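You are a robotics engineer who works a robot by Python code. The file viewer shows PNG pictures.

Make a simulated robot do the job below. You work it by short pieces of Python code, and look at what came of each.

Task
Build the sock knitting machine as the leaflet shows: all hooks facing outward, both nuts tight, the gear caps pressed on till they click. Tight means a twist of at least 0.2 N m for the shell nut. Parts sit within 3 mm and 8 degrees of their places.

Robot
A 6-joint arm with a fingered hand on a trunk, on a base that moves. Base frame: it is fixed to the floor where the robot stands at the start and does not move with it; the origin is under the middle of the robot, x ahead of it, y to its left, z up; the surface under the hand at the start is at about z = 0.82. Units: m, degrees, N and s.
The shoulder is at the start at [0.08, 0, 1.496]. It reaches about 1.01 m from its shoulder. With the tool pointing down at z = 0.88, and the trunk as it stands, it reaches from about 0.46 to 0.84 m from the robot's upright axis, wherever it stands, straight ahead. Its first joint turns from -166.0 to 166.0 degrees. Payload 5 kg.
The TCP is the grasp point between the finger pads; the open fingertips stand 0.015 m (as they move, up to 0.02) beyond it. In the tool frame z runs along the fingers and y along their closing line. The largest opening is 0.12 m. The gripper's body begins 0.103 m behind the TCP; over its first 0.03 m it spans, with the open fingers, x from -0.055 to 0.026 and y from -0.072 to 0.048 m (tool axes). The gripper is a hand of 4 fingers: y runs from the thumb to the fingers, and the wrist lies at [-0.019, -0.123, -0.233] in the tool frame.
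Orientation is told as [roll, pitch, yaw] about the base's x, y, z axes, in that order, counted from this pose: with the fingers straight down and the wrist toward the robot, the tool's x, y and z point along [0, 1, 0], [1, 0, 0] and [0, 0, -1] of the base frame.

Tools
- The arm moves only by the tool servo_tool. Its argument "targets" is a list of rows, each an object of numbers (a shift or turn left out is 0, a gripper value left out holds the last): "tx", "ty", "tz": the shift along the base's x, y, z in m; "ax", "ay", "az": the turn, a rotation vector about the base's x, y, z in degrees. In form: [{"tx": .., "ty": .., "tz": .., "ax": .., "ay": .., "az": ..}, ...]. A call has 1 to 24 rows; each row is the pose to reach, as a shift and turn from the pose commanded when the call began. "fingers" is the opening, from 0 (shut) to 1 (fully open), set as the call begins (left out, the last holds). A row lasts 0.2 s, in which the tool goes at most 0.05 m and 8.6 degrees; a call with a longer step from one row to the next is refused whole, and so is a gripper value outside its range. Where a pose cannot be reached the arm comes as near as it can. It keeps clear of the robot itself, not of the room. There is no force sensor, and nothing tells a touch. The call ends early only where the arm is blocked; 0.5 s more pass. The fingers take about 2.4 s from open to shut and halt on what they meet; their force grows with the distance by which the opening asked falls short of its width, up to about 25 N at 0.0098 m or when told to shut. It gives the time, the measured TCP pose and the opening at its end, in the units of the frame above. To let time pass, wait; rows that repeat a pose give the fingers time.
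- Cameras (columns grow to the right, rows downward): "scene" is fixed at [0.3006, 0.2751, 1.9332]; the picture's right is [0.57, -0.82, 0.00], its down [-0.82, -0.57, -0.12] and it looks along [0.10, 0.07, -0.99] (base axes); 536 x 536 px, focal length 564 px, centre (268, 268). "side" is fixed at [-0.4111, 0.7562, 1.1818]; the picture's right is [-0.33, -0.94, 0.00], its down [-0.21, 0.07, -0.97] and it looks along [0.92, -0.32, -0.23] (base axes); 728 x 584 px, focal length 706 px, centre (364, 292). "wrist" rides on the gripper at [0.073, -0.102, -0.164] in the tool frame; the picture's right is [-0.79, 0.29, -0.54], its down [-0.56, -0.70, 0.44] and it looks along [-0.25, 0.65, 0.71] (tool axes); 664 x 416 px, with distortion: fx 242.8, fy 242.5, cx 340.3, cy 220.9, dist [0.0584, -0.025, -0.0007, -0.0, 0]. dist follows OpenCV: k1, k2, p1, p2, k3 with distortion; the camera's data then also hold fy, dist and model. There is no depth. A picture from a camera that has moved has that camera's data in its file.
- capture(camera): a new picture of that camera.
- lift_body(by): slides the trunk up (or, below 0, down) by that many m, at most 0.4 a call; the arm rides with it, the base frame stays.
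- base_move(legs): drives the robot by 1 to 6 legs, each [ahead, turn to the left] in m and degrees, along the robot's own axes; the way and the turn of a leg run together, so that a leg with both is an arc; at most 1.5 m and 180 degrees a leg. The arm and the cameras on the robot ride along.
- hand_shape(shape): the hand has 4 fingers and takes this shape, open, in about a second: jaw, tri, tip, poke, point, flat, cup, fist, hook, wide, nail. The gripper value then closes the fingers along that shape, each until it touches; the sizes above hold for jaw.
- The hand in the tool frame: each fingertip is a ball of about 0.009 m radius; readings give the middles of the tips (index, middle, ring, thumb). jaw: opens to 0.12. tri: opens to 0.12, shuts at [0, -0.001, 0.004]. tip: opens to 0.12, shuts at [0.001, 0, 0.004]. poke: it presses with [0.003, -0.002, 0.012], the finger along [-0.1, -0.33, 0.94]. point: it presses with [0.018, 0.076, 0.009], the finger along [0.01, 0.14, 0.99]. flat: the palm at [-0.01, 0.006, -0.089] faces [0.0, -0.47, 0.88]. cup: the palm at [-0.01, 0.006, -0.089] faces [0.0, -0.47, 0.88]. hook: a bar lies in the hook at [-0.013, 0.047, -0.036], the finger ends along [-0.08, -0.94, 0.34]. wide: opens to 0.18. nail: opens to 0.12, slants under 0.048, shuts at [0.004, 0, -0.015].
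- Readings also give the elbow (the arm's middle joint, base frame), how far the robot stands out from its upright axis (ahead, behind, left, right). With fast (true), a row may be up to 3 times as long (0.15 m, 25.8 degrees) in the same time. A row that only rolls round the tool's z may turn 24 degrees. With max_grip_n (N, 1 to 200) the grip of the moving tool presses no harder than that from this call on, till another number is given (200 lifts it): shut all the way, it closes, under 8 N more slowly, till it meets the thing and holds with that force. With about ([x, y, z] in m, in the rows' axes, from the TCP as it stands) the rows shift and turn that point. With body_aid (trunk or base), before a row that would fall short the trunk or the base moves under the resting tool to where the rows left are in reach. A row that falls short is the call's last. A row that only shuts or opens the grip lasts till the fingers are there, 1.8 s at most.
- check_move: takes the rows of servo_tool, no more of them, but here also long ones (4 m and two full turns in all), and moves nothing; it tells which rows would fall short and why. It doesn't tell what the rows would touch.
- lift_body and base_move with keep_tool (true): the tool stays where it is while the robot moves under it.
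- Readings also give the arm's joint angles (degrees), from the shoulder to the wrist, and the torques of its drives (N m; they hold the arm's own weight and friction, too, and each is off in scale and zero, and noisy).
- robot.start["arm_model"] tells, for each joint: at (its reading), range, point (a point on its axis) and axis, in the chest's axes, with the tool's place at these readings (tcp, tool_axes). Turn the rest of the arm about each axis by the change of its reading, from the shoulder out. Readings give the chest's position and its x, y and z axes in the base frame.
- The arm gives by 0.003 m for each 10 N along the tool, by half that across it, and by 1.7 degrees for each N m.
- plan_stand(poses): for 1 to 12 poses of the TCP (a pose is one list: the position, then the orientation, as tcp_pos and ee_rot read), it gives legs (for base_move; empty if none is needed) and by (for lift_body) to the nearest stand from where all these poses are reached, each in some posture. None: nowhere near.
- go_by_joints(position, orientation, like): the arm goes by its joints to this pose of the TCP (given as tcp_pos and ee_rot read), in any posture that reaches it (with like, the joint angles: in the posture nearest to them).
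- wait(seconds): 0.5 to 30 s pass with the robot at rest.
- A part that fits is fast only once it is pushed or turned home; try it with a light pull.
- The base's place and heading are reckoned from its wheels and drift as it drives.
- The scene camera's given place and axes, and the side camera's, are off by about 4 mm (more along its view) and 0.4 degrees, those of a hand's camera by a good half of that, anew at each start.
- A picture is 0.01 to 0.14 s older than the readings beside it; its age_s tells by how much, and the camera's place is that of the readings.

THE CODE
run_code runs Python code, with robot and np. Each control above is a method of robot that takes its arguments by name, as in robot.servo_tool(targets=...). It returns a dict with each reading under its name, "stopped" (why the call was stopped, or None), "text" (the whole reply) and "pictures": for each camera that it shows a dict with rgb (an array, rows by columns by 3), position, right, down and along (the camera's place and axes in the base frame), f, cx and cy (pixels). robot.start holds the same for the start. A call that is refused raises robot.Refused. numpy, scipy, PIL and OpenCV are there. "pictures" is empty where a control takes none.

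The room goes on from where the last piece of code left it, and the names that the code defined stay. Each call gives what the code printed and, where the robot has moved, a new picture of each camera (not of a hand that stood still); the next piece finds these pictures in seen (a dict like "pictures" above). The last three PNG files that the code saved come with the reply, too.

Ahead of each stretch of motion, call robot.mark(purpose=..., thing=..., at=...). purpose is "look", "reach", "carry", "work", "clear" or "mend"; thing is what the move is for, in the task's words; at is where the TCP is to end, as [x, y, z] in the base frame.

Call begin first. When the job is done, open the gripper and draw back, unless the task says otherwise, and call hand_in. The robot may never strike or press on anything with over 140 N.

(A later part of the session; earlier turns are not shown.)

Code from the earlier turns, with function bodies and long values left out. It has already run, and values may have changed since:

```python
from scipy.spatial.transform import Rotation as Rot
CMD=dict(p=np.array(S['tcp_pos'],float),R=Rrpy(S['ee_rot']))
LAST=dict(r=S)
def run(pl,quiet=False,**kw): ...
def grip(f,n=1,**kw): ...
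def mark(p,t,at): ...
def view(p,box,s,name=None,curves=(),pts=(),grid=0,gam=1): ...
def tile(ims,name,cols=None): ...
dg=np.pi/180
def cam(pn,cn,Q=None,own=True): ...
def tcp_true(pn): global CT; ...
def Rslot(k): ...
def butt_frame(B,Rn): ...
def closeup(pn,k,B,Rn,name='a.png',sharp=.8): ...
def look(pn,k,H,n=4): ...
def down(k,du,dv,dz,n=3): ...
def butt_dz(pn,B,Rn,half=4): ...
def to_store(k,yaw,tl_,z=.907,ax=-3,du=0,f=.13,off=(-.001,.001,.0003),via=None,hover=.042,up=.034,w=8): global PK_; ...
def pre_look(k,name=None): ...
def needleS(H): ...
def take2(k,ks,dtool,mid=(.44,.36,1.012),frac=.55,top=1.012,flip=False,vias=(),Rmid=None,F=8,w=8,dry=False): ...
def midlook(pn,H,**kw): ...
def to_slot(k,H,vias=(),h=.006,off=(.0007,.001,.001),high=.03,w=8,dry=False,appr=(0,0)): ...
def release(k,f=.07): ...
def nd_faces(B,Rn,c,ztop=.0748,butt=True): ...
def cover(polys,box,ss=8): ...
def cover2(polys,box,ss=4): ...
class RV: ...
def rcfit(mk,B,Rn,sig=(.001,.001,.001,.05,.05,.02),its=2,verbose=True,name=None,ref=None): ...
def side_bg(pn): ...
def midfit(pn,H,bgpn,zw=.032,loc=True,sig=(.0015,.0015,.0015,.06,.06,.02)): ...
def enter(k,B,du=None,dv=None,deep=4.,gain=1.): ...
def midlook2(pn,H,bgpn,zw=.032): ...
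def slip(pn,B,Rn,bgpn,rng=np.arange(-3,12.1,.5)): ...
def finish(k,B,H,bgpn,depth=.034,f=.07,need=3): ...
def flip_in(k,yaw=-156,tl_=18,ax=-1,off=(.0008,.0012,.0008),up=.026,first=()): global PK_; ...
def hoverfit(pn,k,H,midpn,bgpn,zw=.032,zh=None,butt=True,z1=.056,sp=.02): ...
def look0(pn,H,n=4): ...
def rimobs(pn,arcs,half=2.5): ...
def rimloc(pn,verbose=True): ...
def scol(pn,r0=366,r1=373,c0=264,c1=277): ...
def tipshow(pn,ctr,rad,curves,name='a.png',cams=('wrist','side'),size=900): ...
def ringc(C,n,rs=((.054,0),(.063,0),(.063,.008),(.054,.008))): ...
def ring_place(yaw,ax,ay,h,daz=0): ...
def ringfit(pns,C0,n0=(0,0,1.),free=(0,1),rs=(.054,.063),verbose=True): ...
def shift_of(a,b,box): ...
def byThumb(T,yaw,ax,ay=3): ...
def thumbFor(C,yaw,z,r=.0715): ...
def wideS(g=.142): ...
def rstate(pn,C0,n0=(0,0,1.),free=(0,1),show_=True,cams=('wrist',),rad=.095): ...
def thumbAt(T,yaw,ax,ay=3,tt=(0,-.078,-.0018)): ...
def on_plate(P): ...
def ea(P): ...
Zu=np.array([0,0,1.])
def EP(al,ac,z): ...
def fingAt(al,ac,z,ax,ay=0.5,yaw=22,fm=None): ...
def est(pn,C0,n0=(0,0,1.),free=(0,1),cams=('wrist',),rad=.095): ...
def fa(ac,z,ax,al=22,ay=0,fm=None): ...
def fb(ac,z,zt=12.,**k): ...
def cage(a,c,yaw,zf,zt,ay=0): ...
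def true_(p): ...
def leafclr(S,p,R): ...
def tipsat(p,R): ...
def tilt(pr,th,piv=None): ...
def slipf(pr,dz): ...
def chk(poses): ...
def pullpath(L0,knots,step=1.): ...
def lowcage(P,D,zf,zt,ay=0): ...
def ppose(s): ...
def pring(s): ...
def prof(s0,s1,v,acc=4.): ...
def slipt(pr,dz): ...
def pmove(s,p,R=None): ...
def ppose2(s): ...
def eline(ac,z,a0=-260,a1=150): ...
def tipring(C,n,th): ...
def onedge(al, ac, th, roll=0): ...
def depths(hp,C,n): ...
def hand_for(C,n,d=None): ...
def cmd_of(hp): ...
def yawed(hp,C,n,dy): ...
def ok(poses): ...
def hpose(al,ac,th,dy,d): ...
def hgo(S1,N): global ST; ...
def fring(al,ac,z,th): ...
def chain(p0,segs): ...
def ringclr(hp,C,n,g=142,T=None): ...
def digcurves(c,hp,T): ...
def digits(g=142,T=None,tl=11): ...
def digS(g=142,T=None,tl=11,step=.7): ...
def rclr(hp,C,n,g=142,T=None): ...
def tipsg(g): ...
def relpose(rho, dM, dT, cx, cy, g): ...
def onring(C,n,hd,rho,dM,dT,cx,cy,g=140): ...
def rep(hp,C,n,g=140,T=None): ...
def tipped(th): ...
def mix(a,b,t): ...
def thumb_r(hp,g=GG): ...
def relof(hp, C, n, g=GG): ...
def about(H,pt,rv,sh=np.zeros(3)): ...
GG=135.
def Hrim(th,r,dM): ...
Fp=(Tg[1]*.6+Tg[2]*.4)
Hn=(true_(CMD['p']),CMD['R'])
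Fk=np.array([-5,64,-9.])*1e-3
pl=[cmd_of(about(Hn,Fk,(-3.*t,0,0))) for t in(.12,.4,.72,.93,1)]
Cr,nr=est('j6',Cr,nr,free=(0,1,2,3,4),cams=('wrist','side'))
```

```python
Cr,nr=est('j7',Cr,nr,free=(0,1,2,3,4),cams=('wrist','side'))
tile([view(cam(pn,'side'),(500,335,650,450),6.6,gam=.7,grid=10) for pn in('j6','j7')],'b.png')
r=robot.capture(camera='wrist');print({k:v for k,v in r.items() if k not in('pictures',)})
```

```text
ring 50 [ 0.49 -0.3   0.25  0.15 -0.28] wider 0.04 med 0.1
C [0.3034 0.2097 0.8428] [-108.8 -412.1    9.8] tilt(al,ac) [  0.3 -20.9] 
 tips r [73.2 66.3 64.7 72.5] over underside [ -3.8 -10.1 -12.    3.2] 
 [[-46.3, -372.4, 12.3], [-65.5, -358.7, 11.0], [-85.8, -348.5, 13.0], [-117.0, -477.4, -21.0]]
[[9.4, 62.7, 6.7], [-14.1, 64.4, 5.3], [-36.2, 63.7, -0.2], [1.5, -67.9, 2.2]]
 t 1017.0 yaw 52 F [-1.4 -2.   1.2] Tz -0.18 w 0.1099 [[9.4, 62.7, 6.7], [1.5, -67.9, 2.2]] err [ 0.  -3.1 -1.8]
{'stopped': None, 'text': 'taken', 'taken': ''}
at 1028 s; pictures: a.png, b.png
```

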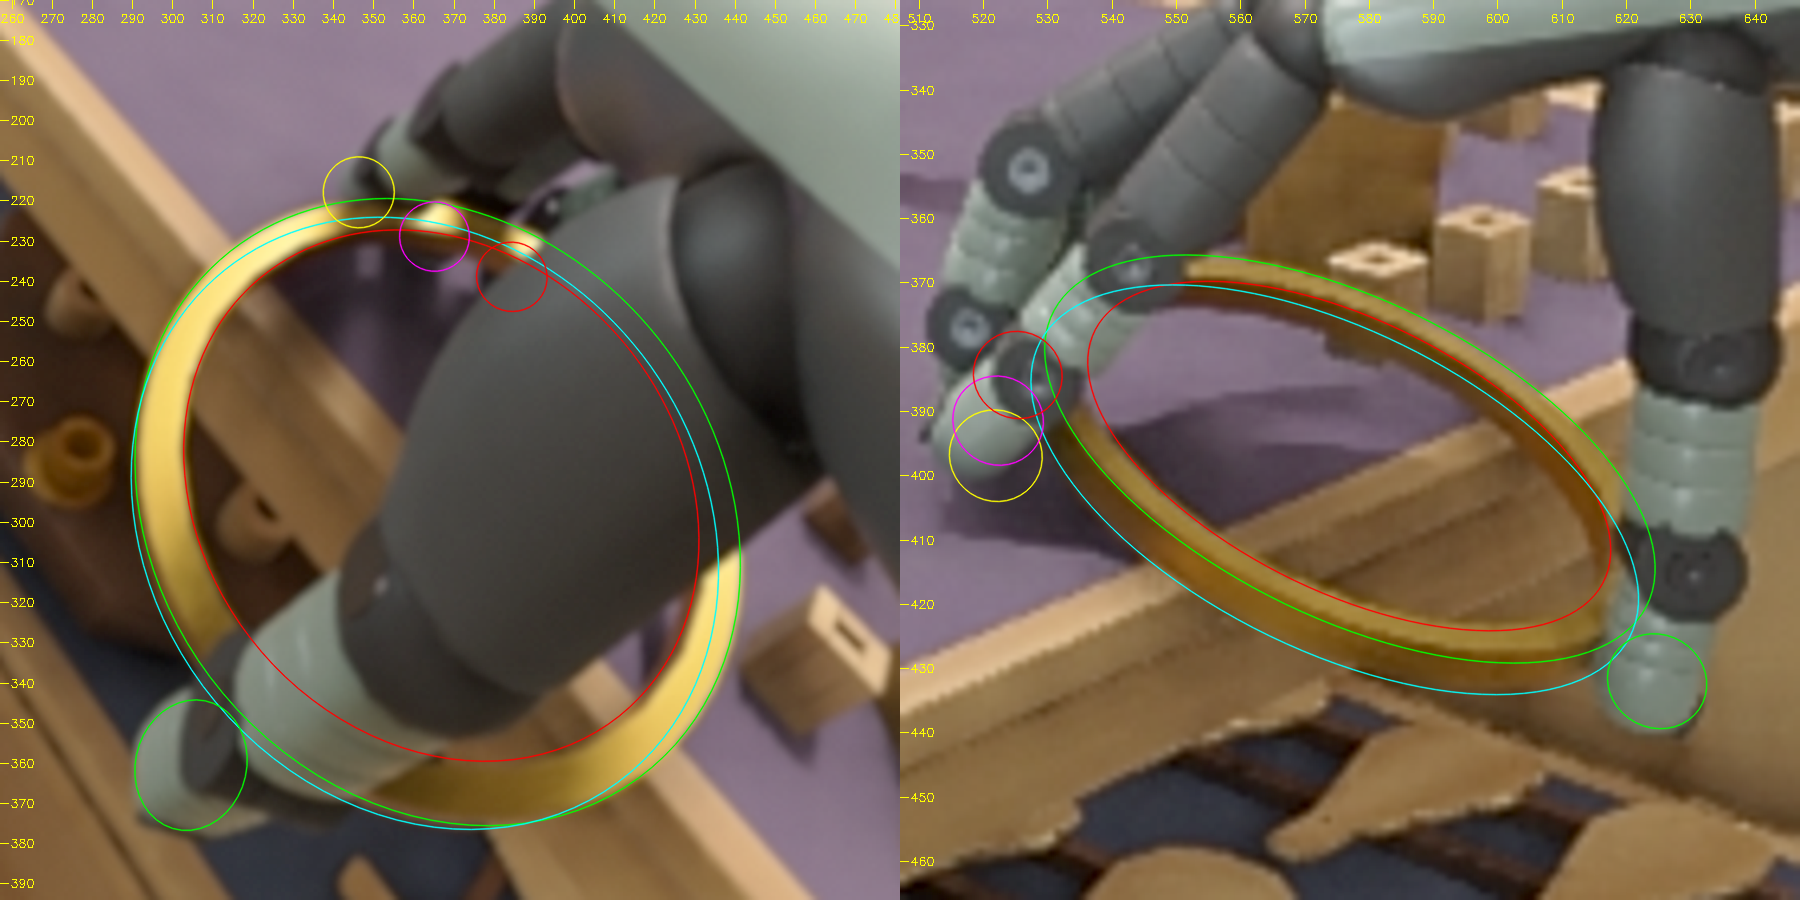

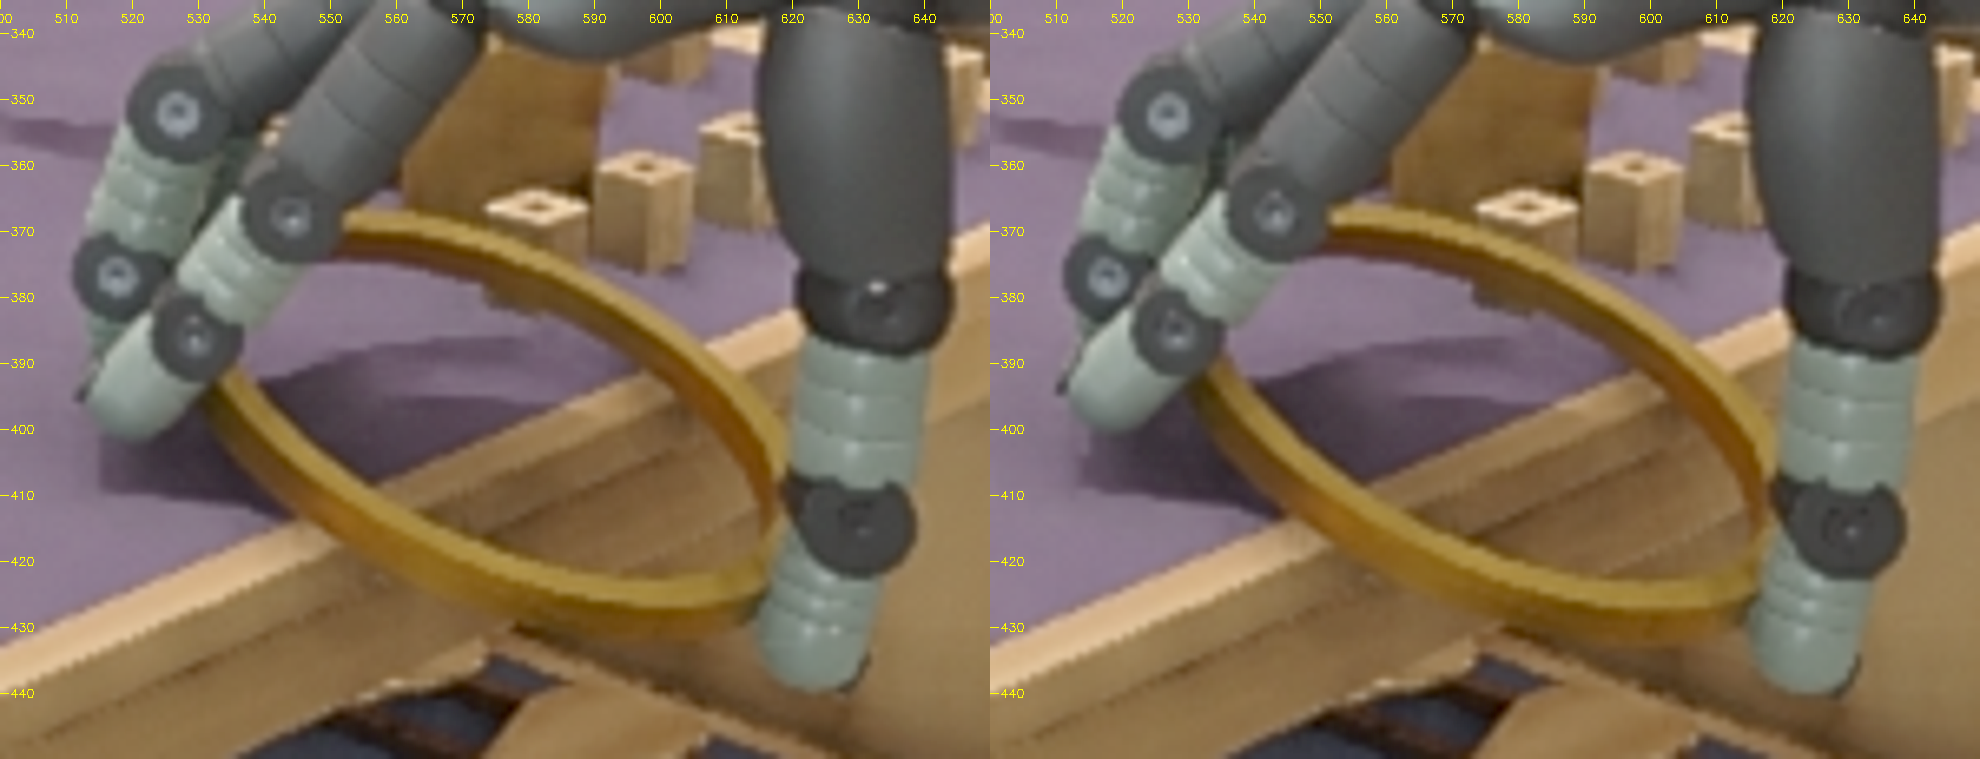

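```python
Hn=(true_(CMD['p']),CMD['R']);Fk=np.array([-22,64,-2.])*1e-3
def pitchabout(H,pt,a,n):
    ax=np.cross(H[1][:,1],n);ax/=np.linalg.norm(ax);ax*=np.sign(ax@H[1][:,0]);R2=Rot.from_rotvec(ax*a*dg).as_matrix()@H[1];return H[0]+H[1]@pt-R2@pt,R2
pl=[cmd_of(pitchabout(Hn,Fk,-7.4*t,nr)) for t in(.05,.18,.36,.56,.76,.92,1)]
print(tipsat(*pl[-1]),np.round(relof(pitchabout(tcp_true('j7'),Fk,-7.4,nr),Cr,nr,GG),1),ok(pl))
mark('mend','brass ring',pl[-1][0]);run(pl)
Cr,nr=est('j8',Cr,nr,free=(0,1,2,3,4),cams=('wrist','side'))
rep(tcp_true('j8'),Cr,nr,T=LAST['r']['fingertips']);print(np.round(relof(tcp_true('j8'),Cr,nr,GG),1))
```

```text
[[-44.6, -367.2, 17.5], [-62.2, -354.7, 14.2], [-83.7, -347.9, 13.5], [-118.4, -470.8, -38.0]] [ 50.8  18.9  -8.6 -14.4 -25.5  -0.4] every row is in reach
t 1032.8 tcp [0.2882, 0.2307, 0.8274] [7.5, -23.5, 53.8] err mm [-2.2 -1.5  1.5] deg [-0.31  0.13 -0.18] w 0.1099 stop None
   q [56.8, -14.7, 0.0, 104.5, 60.6, -98.7, -87.1] tq [0.78, 4.93, 0.82, 7.69, 0.79, 0.82, -0.12] chest [-0.081, 0.1859, 1.4302]
ring 47 [-1.82  1.35  1.41  1.16 -2.82] wider -0.3 med 0.12
C [0.3016 0.211  0.8442] [-106.9 -413.3   11.2] tilt(al,ac) [  0.3 -23.7] 
 tips r [75.5 67.4 64.6 72.2] over underside [ -5.4 -12.9 -17.1 -10.3] 
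 [[-43.3, -370.7, 15.5], [-62.0, -358.9, 12.7], [-82.3, -348.5, 12.9], [-114.1, -471.2, -35.2]]
[[8.2, 65.3, 5.6], [-14.1, 64.4, 5.3], [-36.5, 62.8, 1.4], [1.1, -67.4, 2.0]]
 t 1032.8 yaw 54 F [-3.4 -2.5  4.6] Tz -0.42 w 0.1099 [[8.2, 65.3, 5.6], [1.1, -67.4, 2.0]] err [ 1.2 -1.7 -2.2]
clr [[-4.5, -31.4], [1.9, 28.6], [1.3, -5.6], [-6.0, -25.7]] z [ 15.5  12.7  12.9 -35.2] dep [ -5.4 -12.9 -17.1 -10.3] thumb [-114.1 -471.2]
[ 50.7  20.4 -11.6 -10.9 -26.6  -0.8]
at 1037 s; pictures: scene, wrist, side, a.png
```

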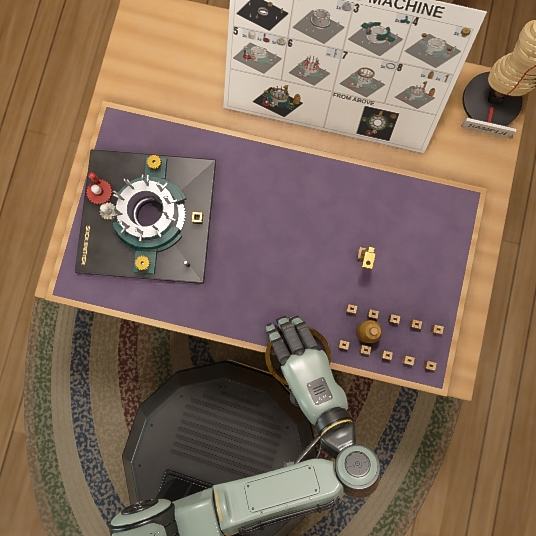

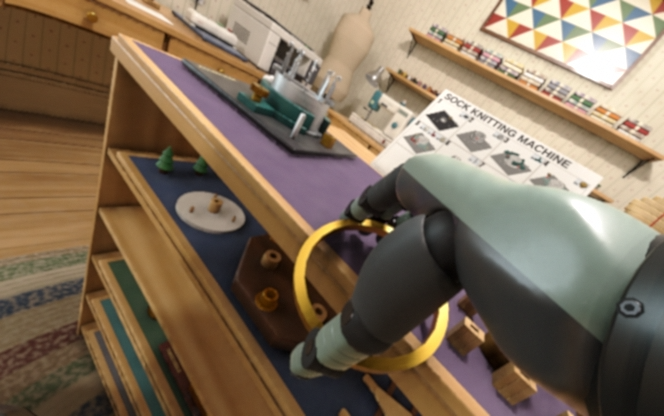

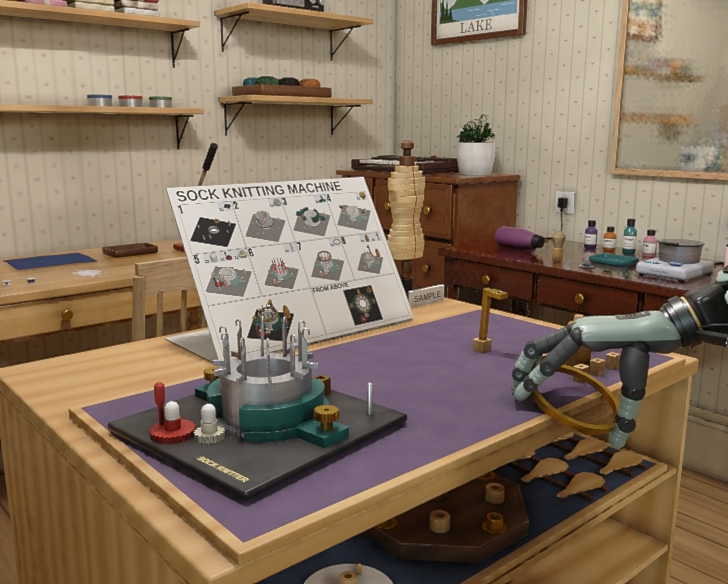

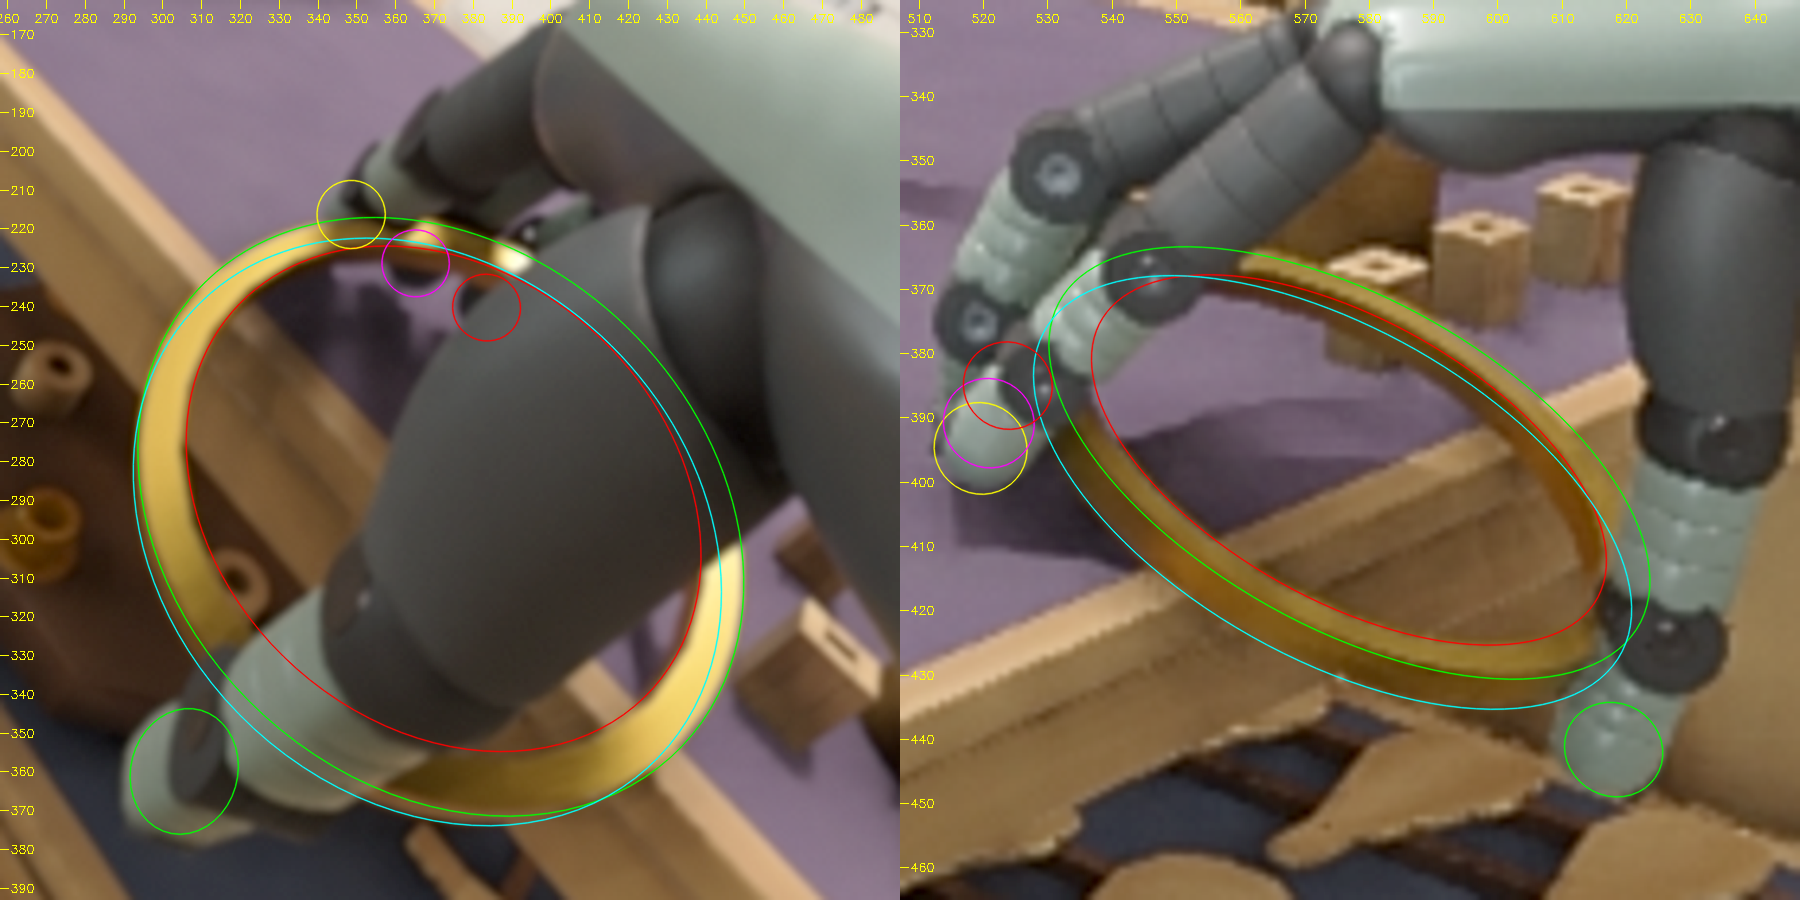

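```python
Hn=(true_(CMD['p']),CMD['R'])
H5=(Hn[0]+nr*.002,Hn[1])
run([cmd_of(mix(Hn,H5,.6)),cmd_of(H5),cmd_of(H5),cmd_of(H5)],fingers=.5,max_grip_n=8)
Cr,nr=est('k0',Cr,nr,free=(0,1,2,3,4),cams=('wrist','side'))
rep(tcp_true('k0'),Cr,nr,T=LAST['r']['fingertips']);print(np.round(relof(tcp_true('k0'),Cr,nr,GG),1))
```

```text
t 1040.0 tcp [0.2871, 0.2293, 0.8279] [7.7, -23.4, 53.9] err mm [-2.5 -2.6  0.1] deg [-0.29  0.33  0.  ] w 0.1105 stop None
   q [57.0, -14.8, 0.0, 104.7, 60.5, -99.0, -87.1] tq [-0.55, 5.25, 0.61, 8.98, 2.21, 0.69, 0.03] chest [-0.0809, 0.1855, 1.4302]
ring 44 [ 1.81 -0.38 -0.41  0.8  -1.96] wider -0.03 med 0.11
C [0.3034 0.2106 0.8438] [-108.  -411.7   10.8] tilt(al,ac) [  0.3 -25.6] 
 tips r [73.8 62.9 64.1 74.5] over underside [ -3.  -12.1 -14.7  -5.6] 
 [[-44.8, -372.5, 17.8], [-65.0, -361.7, 13.1], [-83.5, -348.6, 16.8], [-115.9, -471.9, -34.5]]
[[8.9, 65.7, 4.8], [-14.2, 62.5, 5.4], [-36.3, 65.2, -0.4], [1.2, -67.0, 2.8]]
 t 1040.0 yaw 54 F [-2.5  3.   2.5] Tz -0.41 w 0.1105 [[8.9, 65.7, 4.8], [1.2, -67.0, 2.8]] err [ 0.7 -3.2 -1.5]
clr [[-4.4, -31.9], [-2.1, 30.9], [1.0, 33.0], [-3.0, -19.8]] z [ 17.8  13.1  16.8 -34.5] dep [ -3.  -12.1 -14.7  -5.6] thumb [-115.9 -471.9]
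[ 50.8  21.5 -10.7  -5.6 -26.8   1.7]
at 1040 s; pictures: scene, wrist, side, a.png
```

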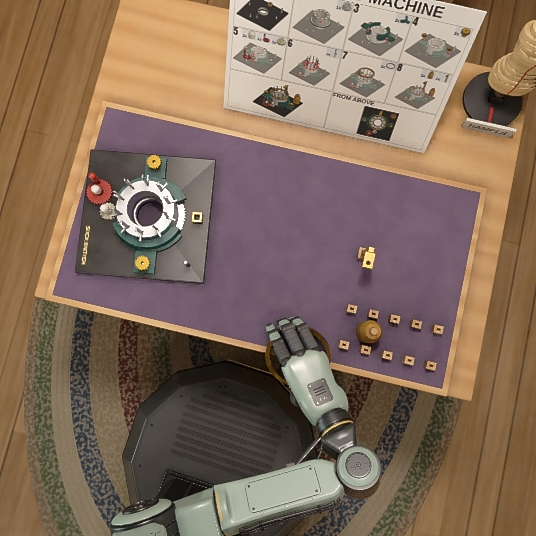

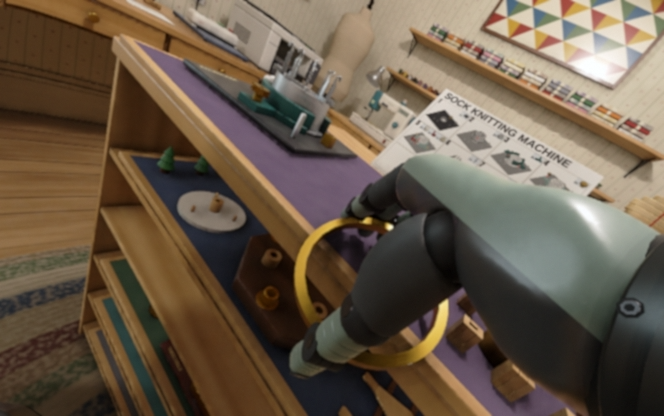

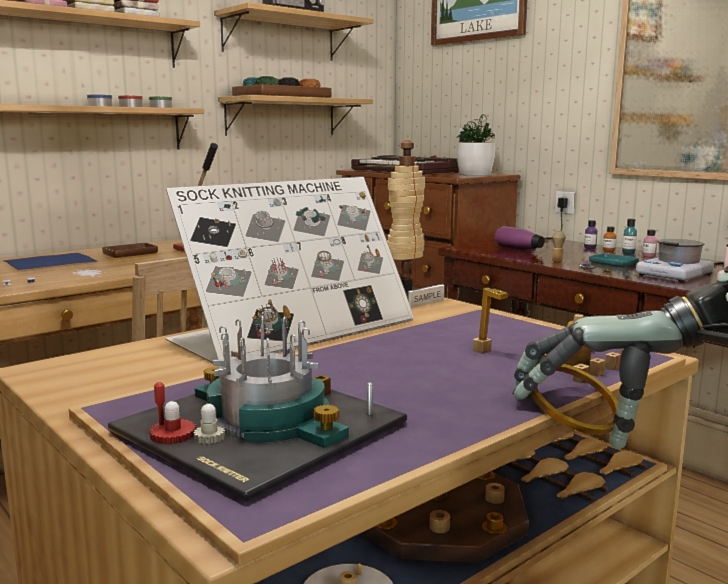

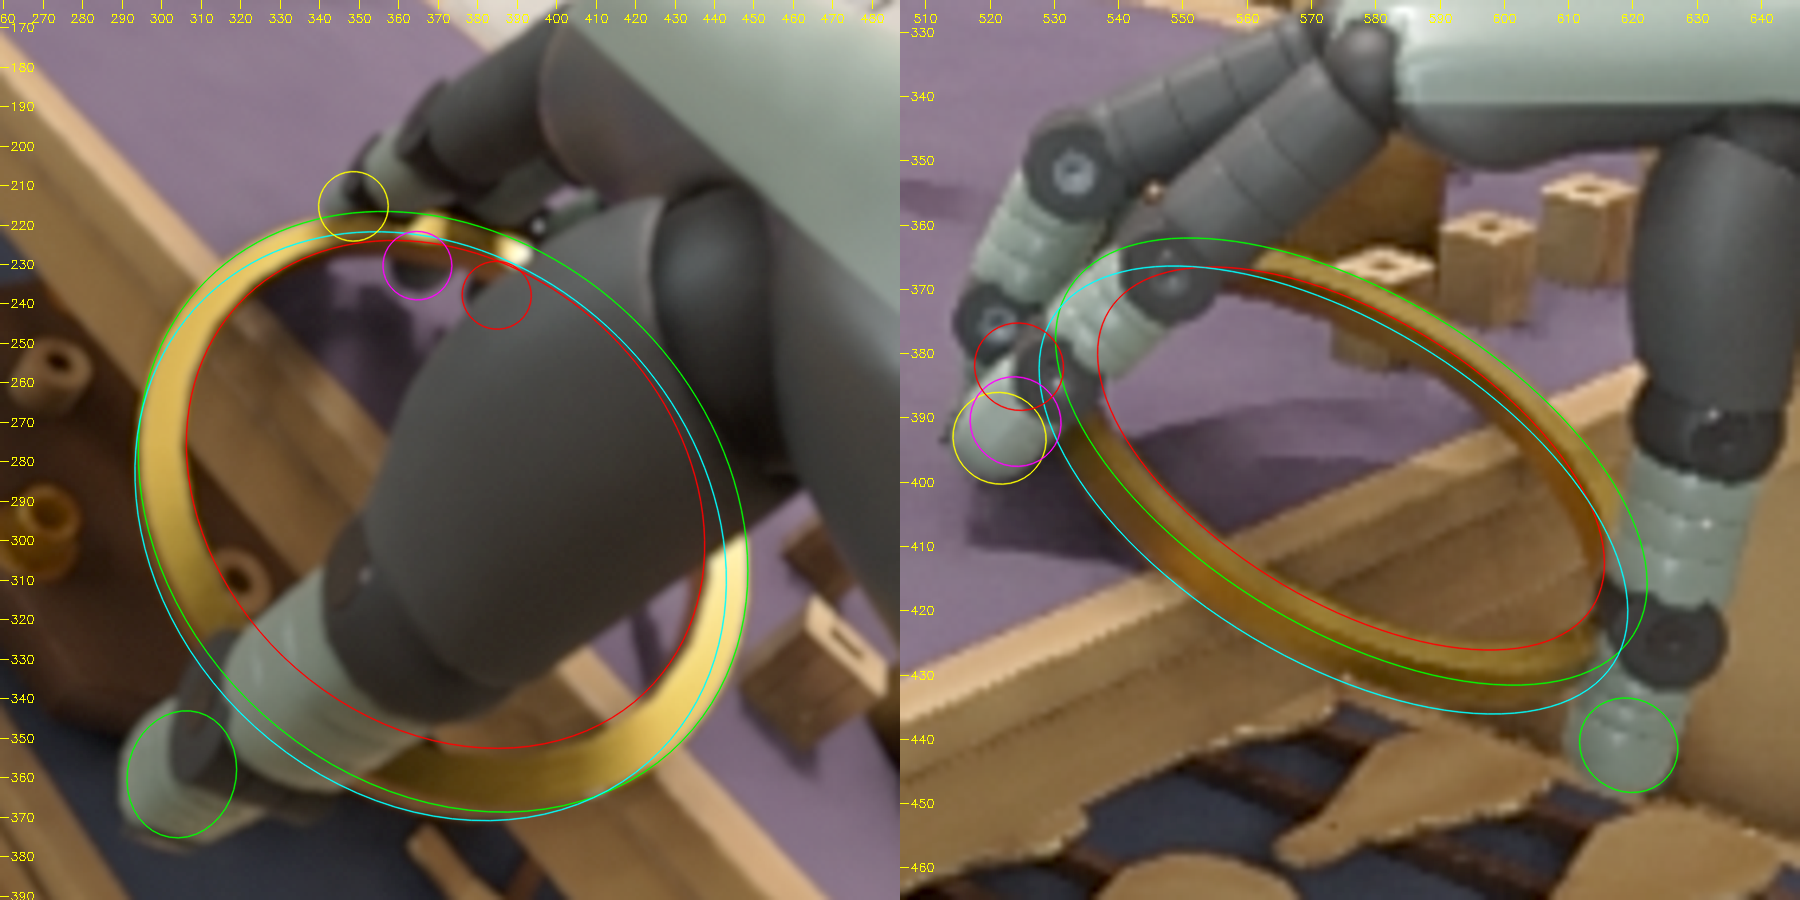

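```python
HP=tcp_true('k0');REL=dict(C=Cr.copy(),n=nr.copy(),hp=HP);TG2=np.array(LAST['r']['fingertips'])
Hn=(true_(CMD['p']),CMD['R'])
Hd=pitchabout(Hn,np.array([-14,64,-8.])*1e-3,-1.5,nr)
c0=cmd_of(HP);dC=CMD['p']-c0[0];dR=Rot.from_matrix(CMD['R']@c0[1].T).as_rotvec();print(dC*1e3,np.degrees(dR))
def lifted(al,ac,th,h,extra=-1.):
    C,n=onedge(al,ac,th);C=C+Zu*h*1e-3;c=cmd_of(pitchabout(hand_for(C,n),np.array([-14,64,-8.])*1e-3,extra,n));return (c[0]+dC*.5,Rot.from_rotvec(dR).as_matrix()@c[1]),(C,n)
a0=np.array([-108,-411.7,25.6]);a1=np.array([-100,-389,16.])
pl=[cmd_of(mix(Hn,Hd,.5)),cmd_of(Hd),cmd_of(Hd)]+[lifted(*(a0+(a1-a0)*t),h)[0] for t,h in((0,2),(.05,4),(.2,5),(.42,5),(.65,5),(.85,5),(.97,5),(1,5))]
print(tipsat(*pl[-1]),ok(pl))
mark('mend','brass ring',pl[-1][0]);run(pl)
Cr,nr=est('k1',*lifted(*a1,5)[1],free=(0,1,2,3,4),cams=('wrist','side'))
rep(tcp_true('k1'),Cr,nr,T=LAST['r']['fingertips']);print(np.round(relof(tcp_true('k1'),Cr,nr,GG),1),ea(lifted(*a1,5)[1][0]))
```

```text
[ 1.752   0.8539 -0.5523] [ 0.1693 -0.1405  0.0947]
[[-36.6, -345.3, 23.4], [-54.2, -333.5, 17.7], [-75.6, -326.9, 15.7], [-110.4, -456.5, -14.9]] every row is in reach
t 1042.5 tcp [0.3029, 0.2451, 0.8386] [13.6, -15.3, 52.1] err mm [-1.6 -1.4 -1.4] deg [-0.42  0.42 -0.07] w 0.1107 stop None
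   q [47.8, -11.9, 0.0, 107.7, 54.2, -98.2, -72.5] tq [-0.66, 6.34, 0.97, 10.23, 2.09, 0.09, 0.09] chest [-0.0804, 0.1857, 1.4302]
ring 69 [ 2.82  0.04 -3.55  0.08 -1.44] wider -0.0 med 0.08
C [0.3244 0.2266 0.8514] [-101.  -386.4   18.4] tilt(al,ac) [  0.4 -17.1] 
 tips r [71.9 63.3 63.7 74.1] over underside [ -3.2 -10.4 -13.5  -3.3] 
 [[-38.2, -349.6, 17.6], [-56.3, -338.1, 13.8], [-74.9, -324.6, 15.0], [-107.6, -453.5, -14.4]]
[[7.5, 62.7, 6.6], [-14.2, 62.5, 5.4], [-36.3, 65.2, -0.4], [0.1, -66.0, 2.9]]
 t 1042.5 yaw 52 F [-0.2  1.3 -1.2] Tz -0.09 w 0.1107 [[7.5, 62.7, 6.6], [0.1, -66.0, 2.9]] err [ 0.2 -2.4  0.9]
clr [[-6.2, -36.0], [-2.7, 28.8], [0.0, 32.6], [-2.9, -21.5]] z [ 17.6  13.8  15.  -14.4] dep [ -3.2 -10.4 -13.5  -3.3] thumb [-107.6 -453.5]
[ 50.8  22.5  -9.1  -2.8 -28.8   1.8] [-100.  -389.    21.9]
at 1042 s; pictures: scene, wrist, side, a.png
```

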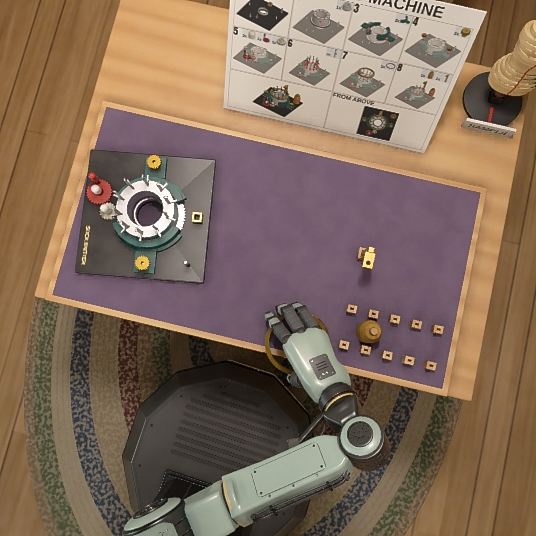

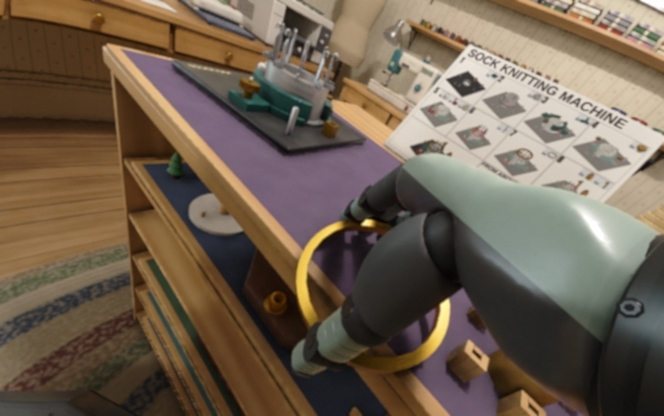

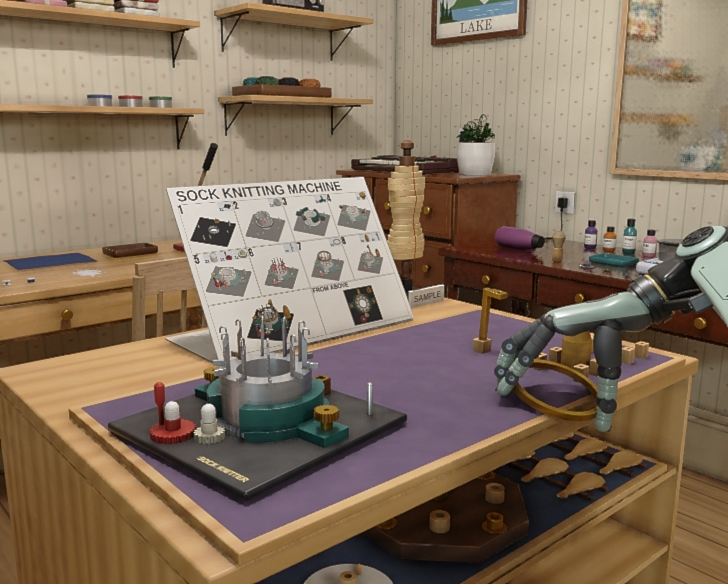

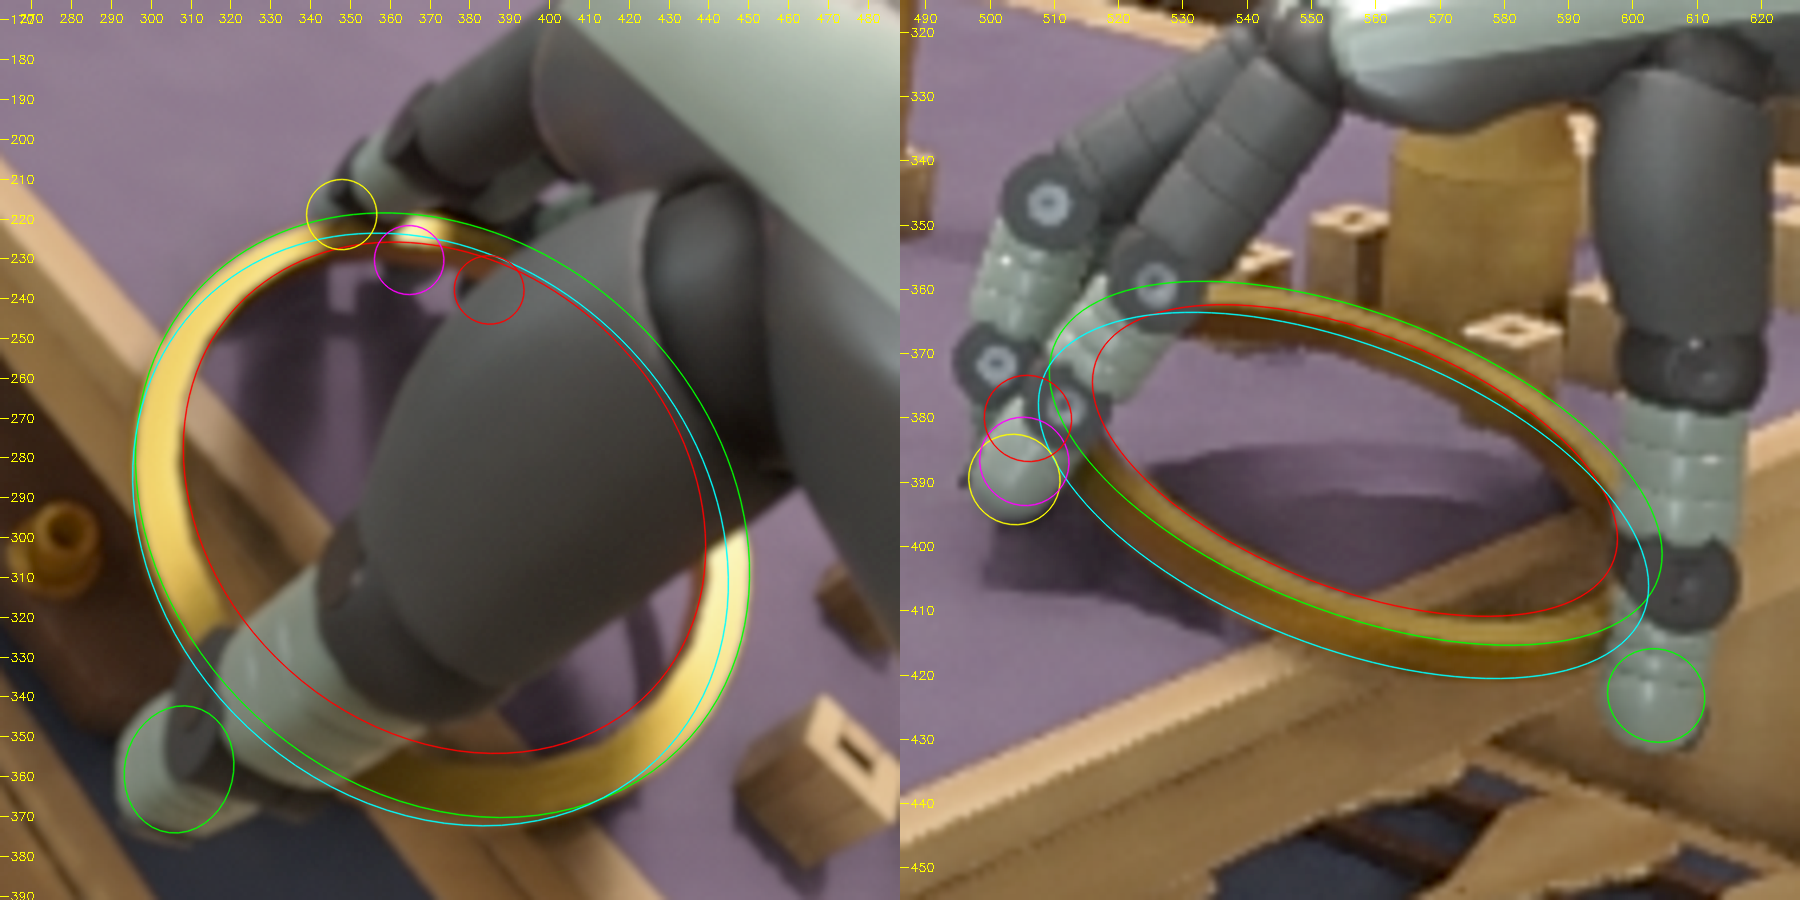

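```python
Hn=(true_(CMD['p']),CMD['R']);H5=(Hn[0]+Zu*.005,Hn[1])
run([cmd_of(mix(Hn,H5,t)) for t in(.2,.55,.88,1)])
Cr,nr=est('k2',Cr+Zu*.003,nr,free=(0,1,2,3,4),cams=('wrist','side'))
rep(tcp_true('k2'),Cr,nr,T=LAST['r']['fingertips']);print(np.round(relof(tcp_true('k2'),Cr,nr,GG),1))
def gapedge(C,n):
    c=ringc(C,n)[2];e=np.array([ea(x) for x in c]);m=e[:,1]>=-419;return e[m][:,2].min()
print('lowest over table',gapedge(Cr,nr))
tile([view(cam(pn,'wrist'),(280,200,470,390),5.2,gam=.7,grid=20) for pn in('k1','k2')],'b.png')
```

```text
t 1043.6 tcp [0.3045, 0.2444, 0.843] [13.6, -15.4, 52.1] err mm [-0.  -2.1 -2. ] deg [-0.34  0.36 -0.07] w 0.1105 stop None
   q [48.0, -11.8, 0.0, 108.4, 54.4, -98.7, -71.9] tq [-0.57, 6.38, 0.95, 10.24, 2.25, -0.06, 0.16] chest [-0.078, 0.1865, 1.4314]
ring 59 [ 1.98 -1.46  0.93  0.   -1.67] wider 0.26 med 0.11
C [0.3263 0.2251 0.8553] [-103.1 -385.1   22.3] tilt(al,ac) [  1.  -18.6] 
 tips r [71.7 62.4 62.5 75.9] over underside [ -1.   -8.6 -11.7   0.9] 
 [[-39.7, -350.5, 23.4], [-57.8, -339.1, 19.6], [-75.2, -325.9, 21.3], [-109.0, -454.4, -8.9]]
[[7.5, 62.7, 6.6], [-14.2, 62.5, 5.4], [-35.1, 65.6, -0.5], [0.1, -66.0, 2.9]]
 t 1043.6 yaw 52 F [ 0.7  1.2 -2.1] Tz -0.14 w 0.1105 [[7.5, 62.7, 6.6], [0.1, -66.0, 2.9]] err [-1.6 -2.2  1.1]
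clr [[-5.3, -33.2], [-4.3, 32.3], [-1.9, 32.0], [-0.2, -21.0]] z [23.4 19.6 21.3 -8.9] dep [ -1.   -8.6 -11.7   0.9] thumb [-109.  -454.4]
[ 50.7  23.7  -7.4   1.4 -30.2   3. ]
lowest over table 1.8
at 1044 s; pictures: scene, wrist, side, a.png, b.png
```

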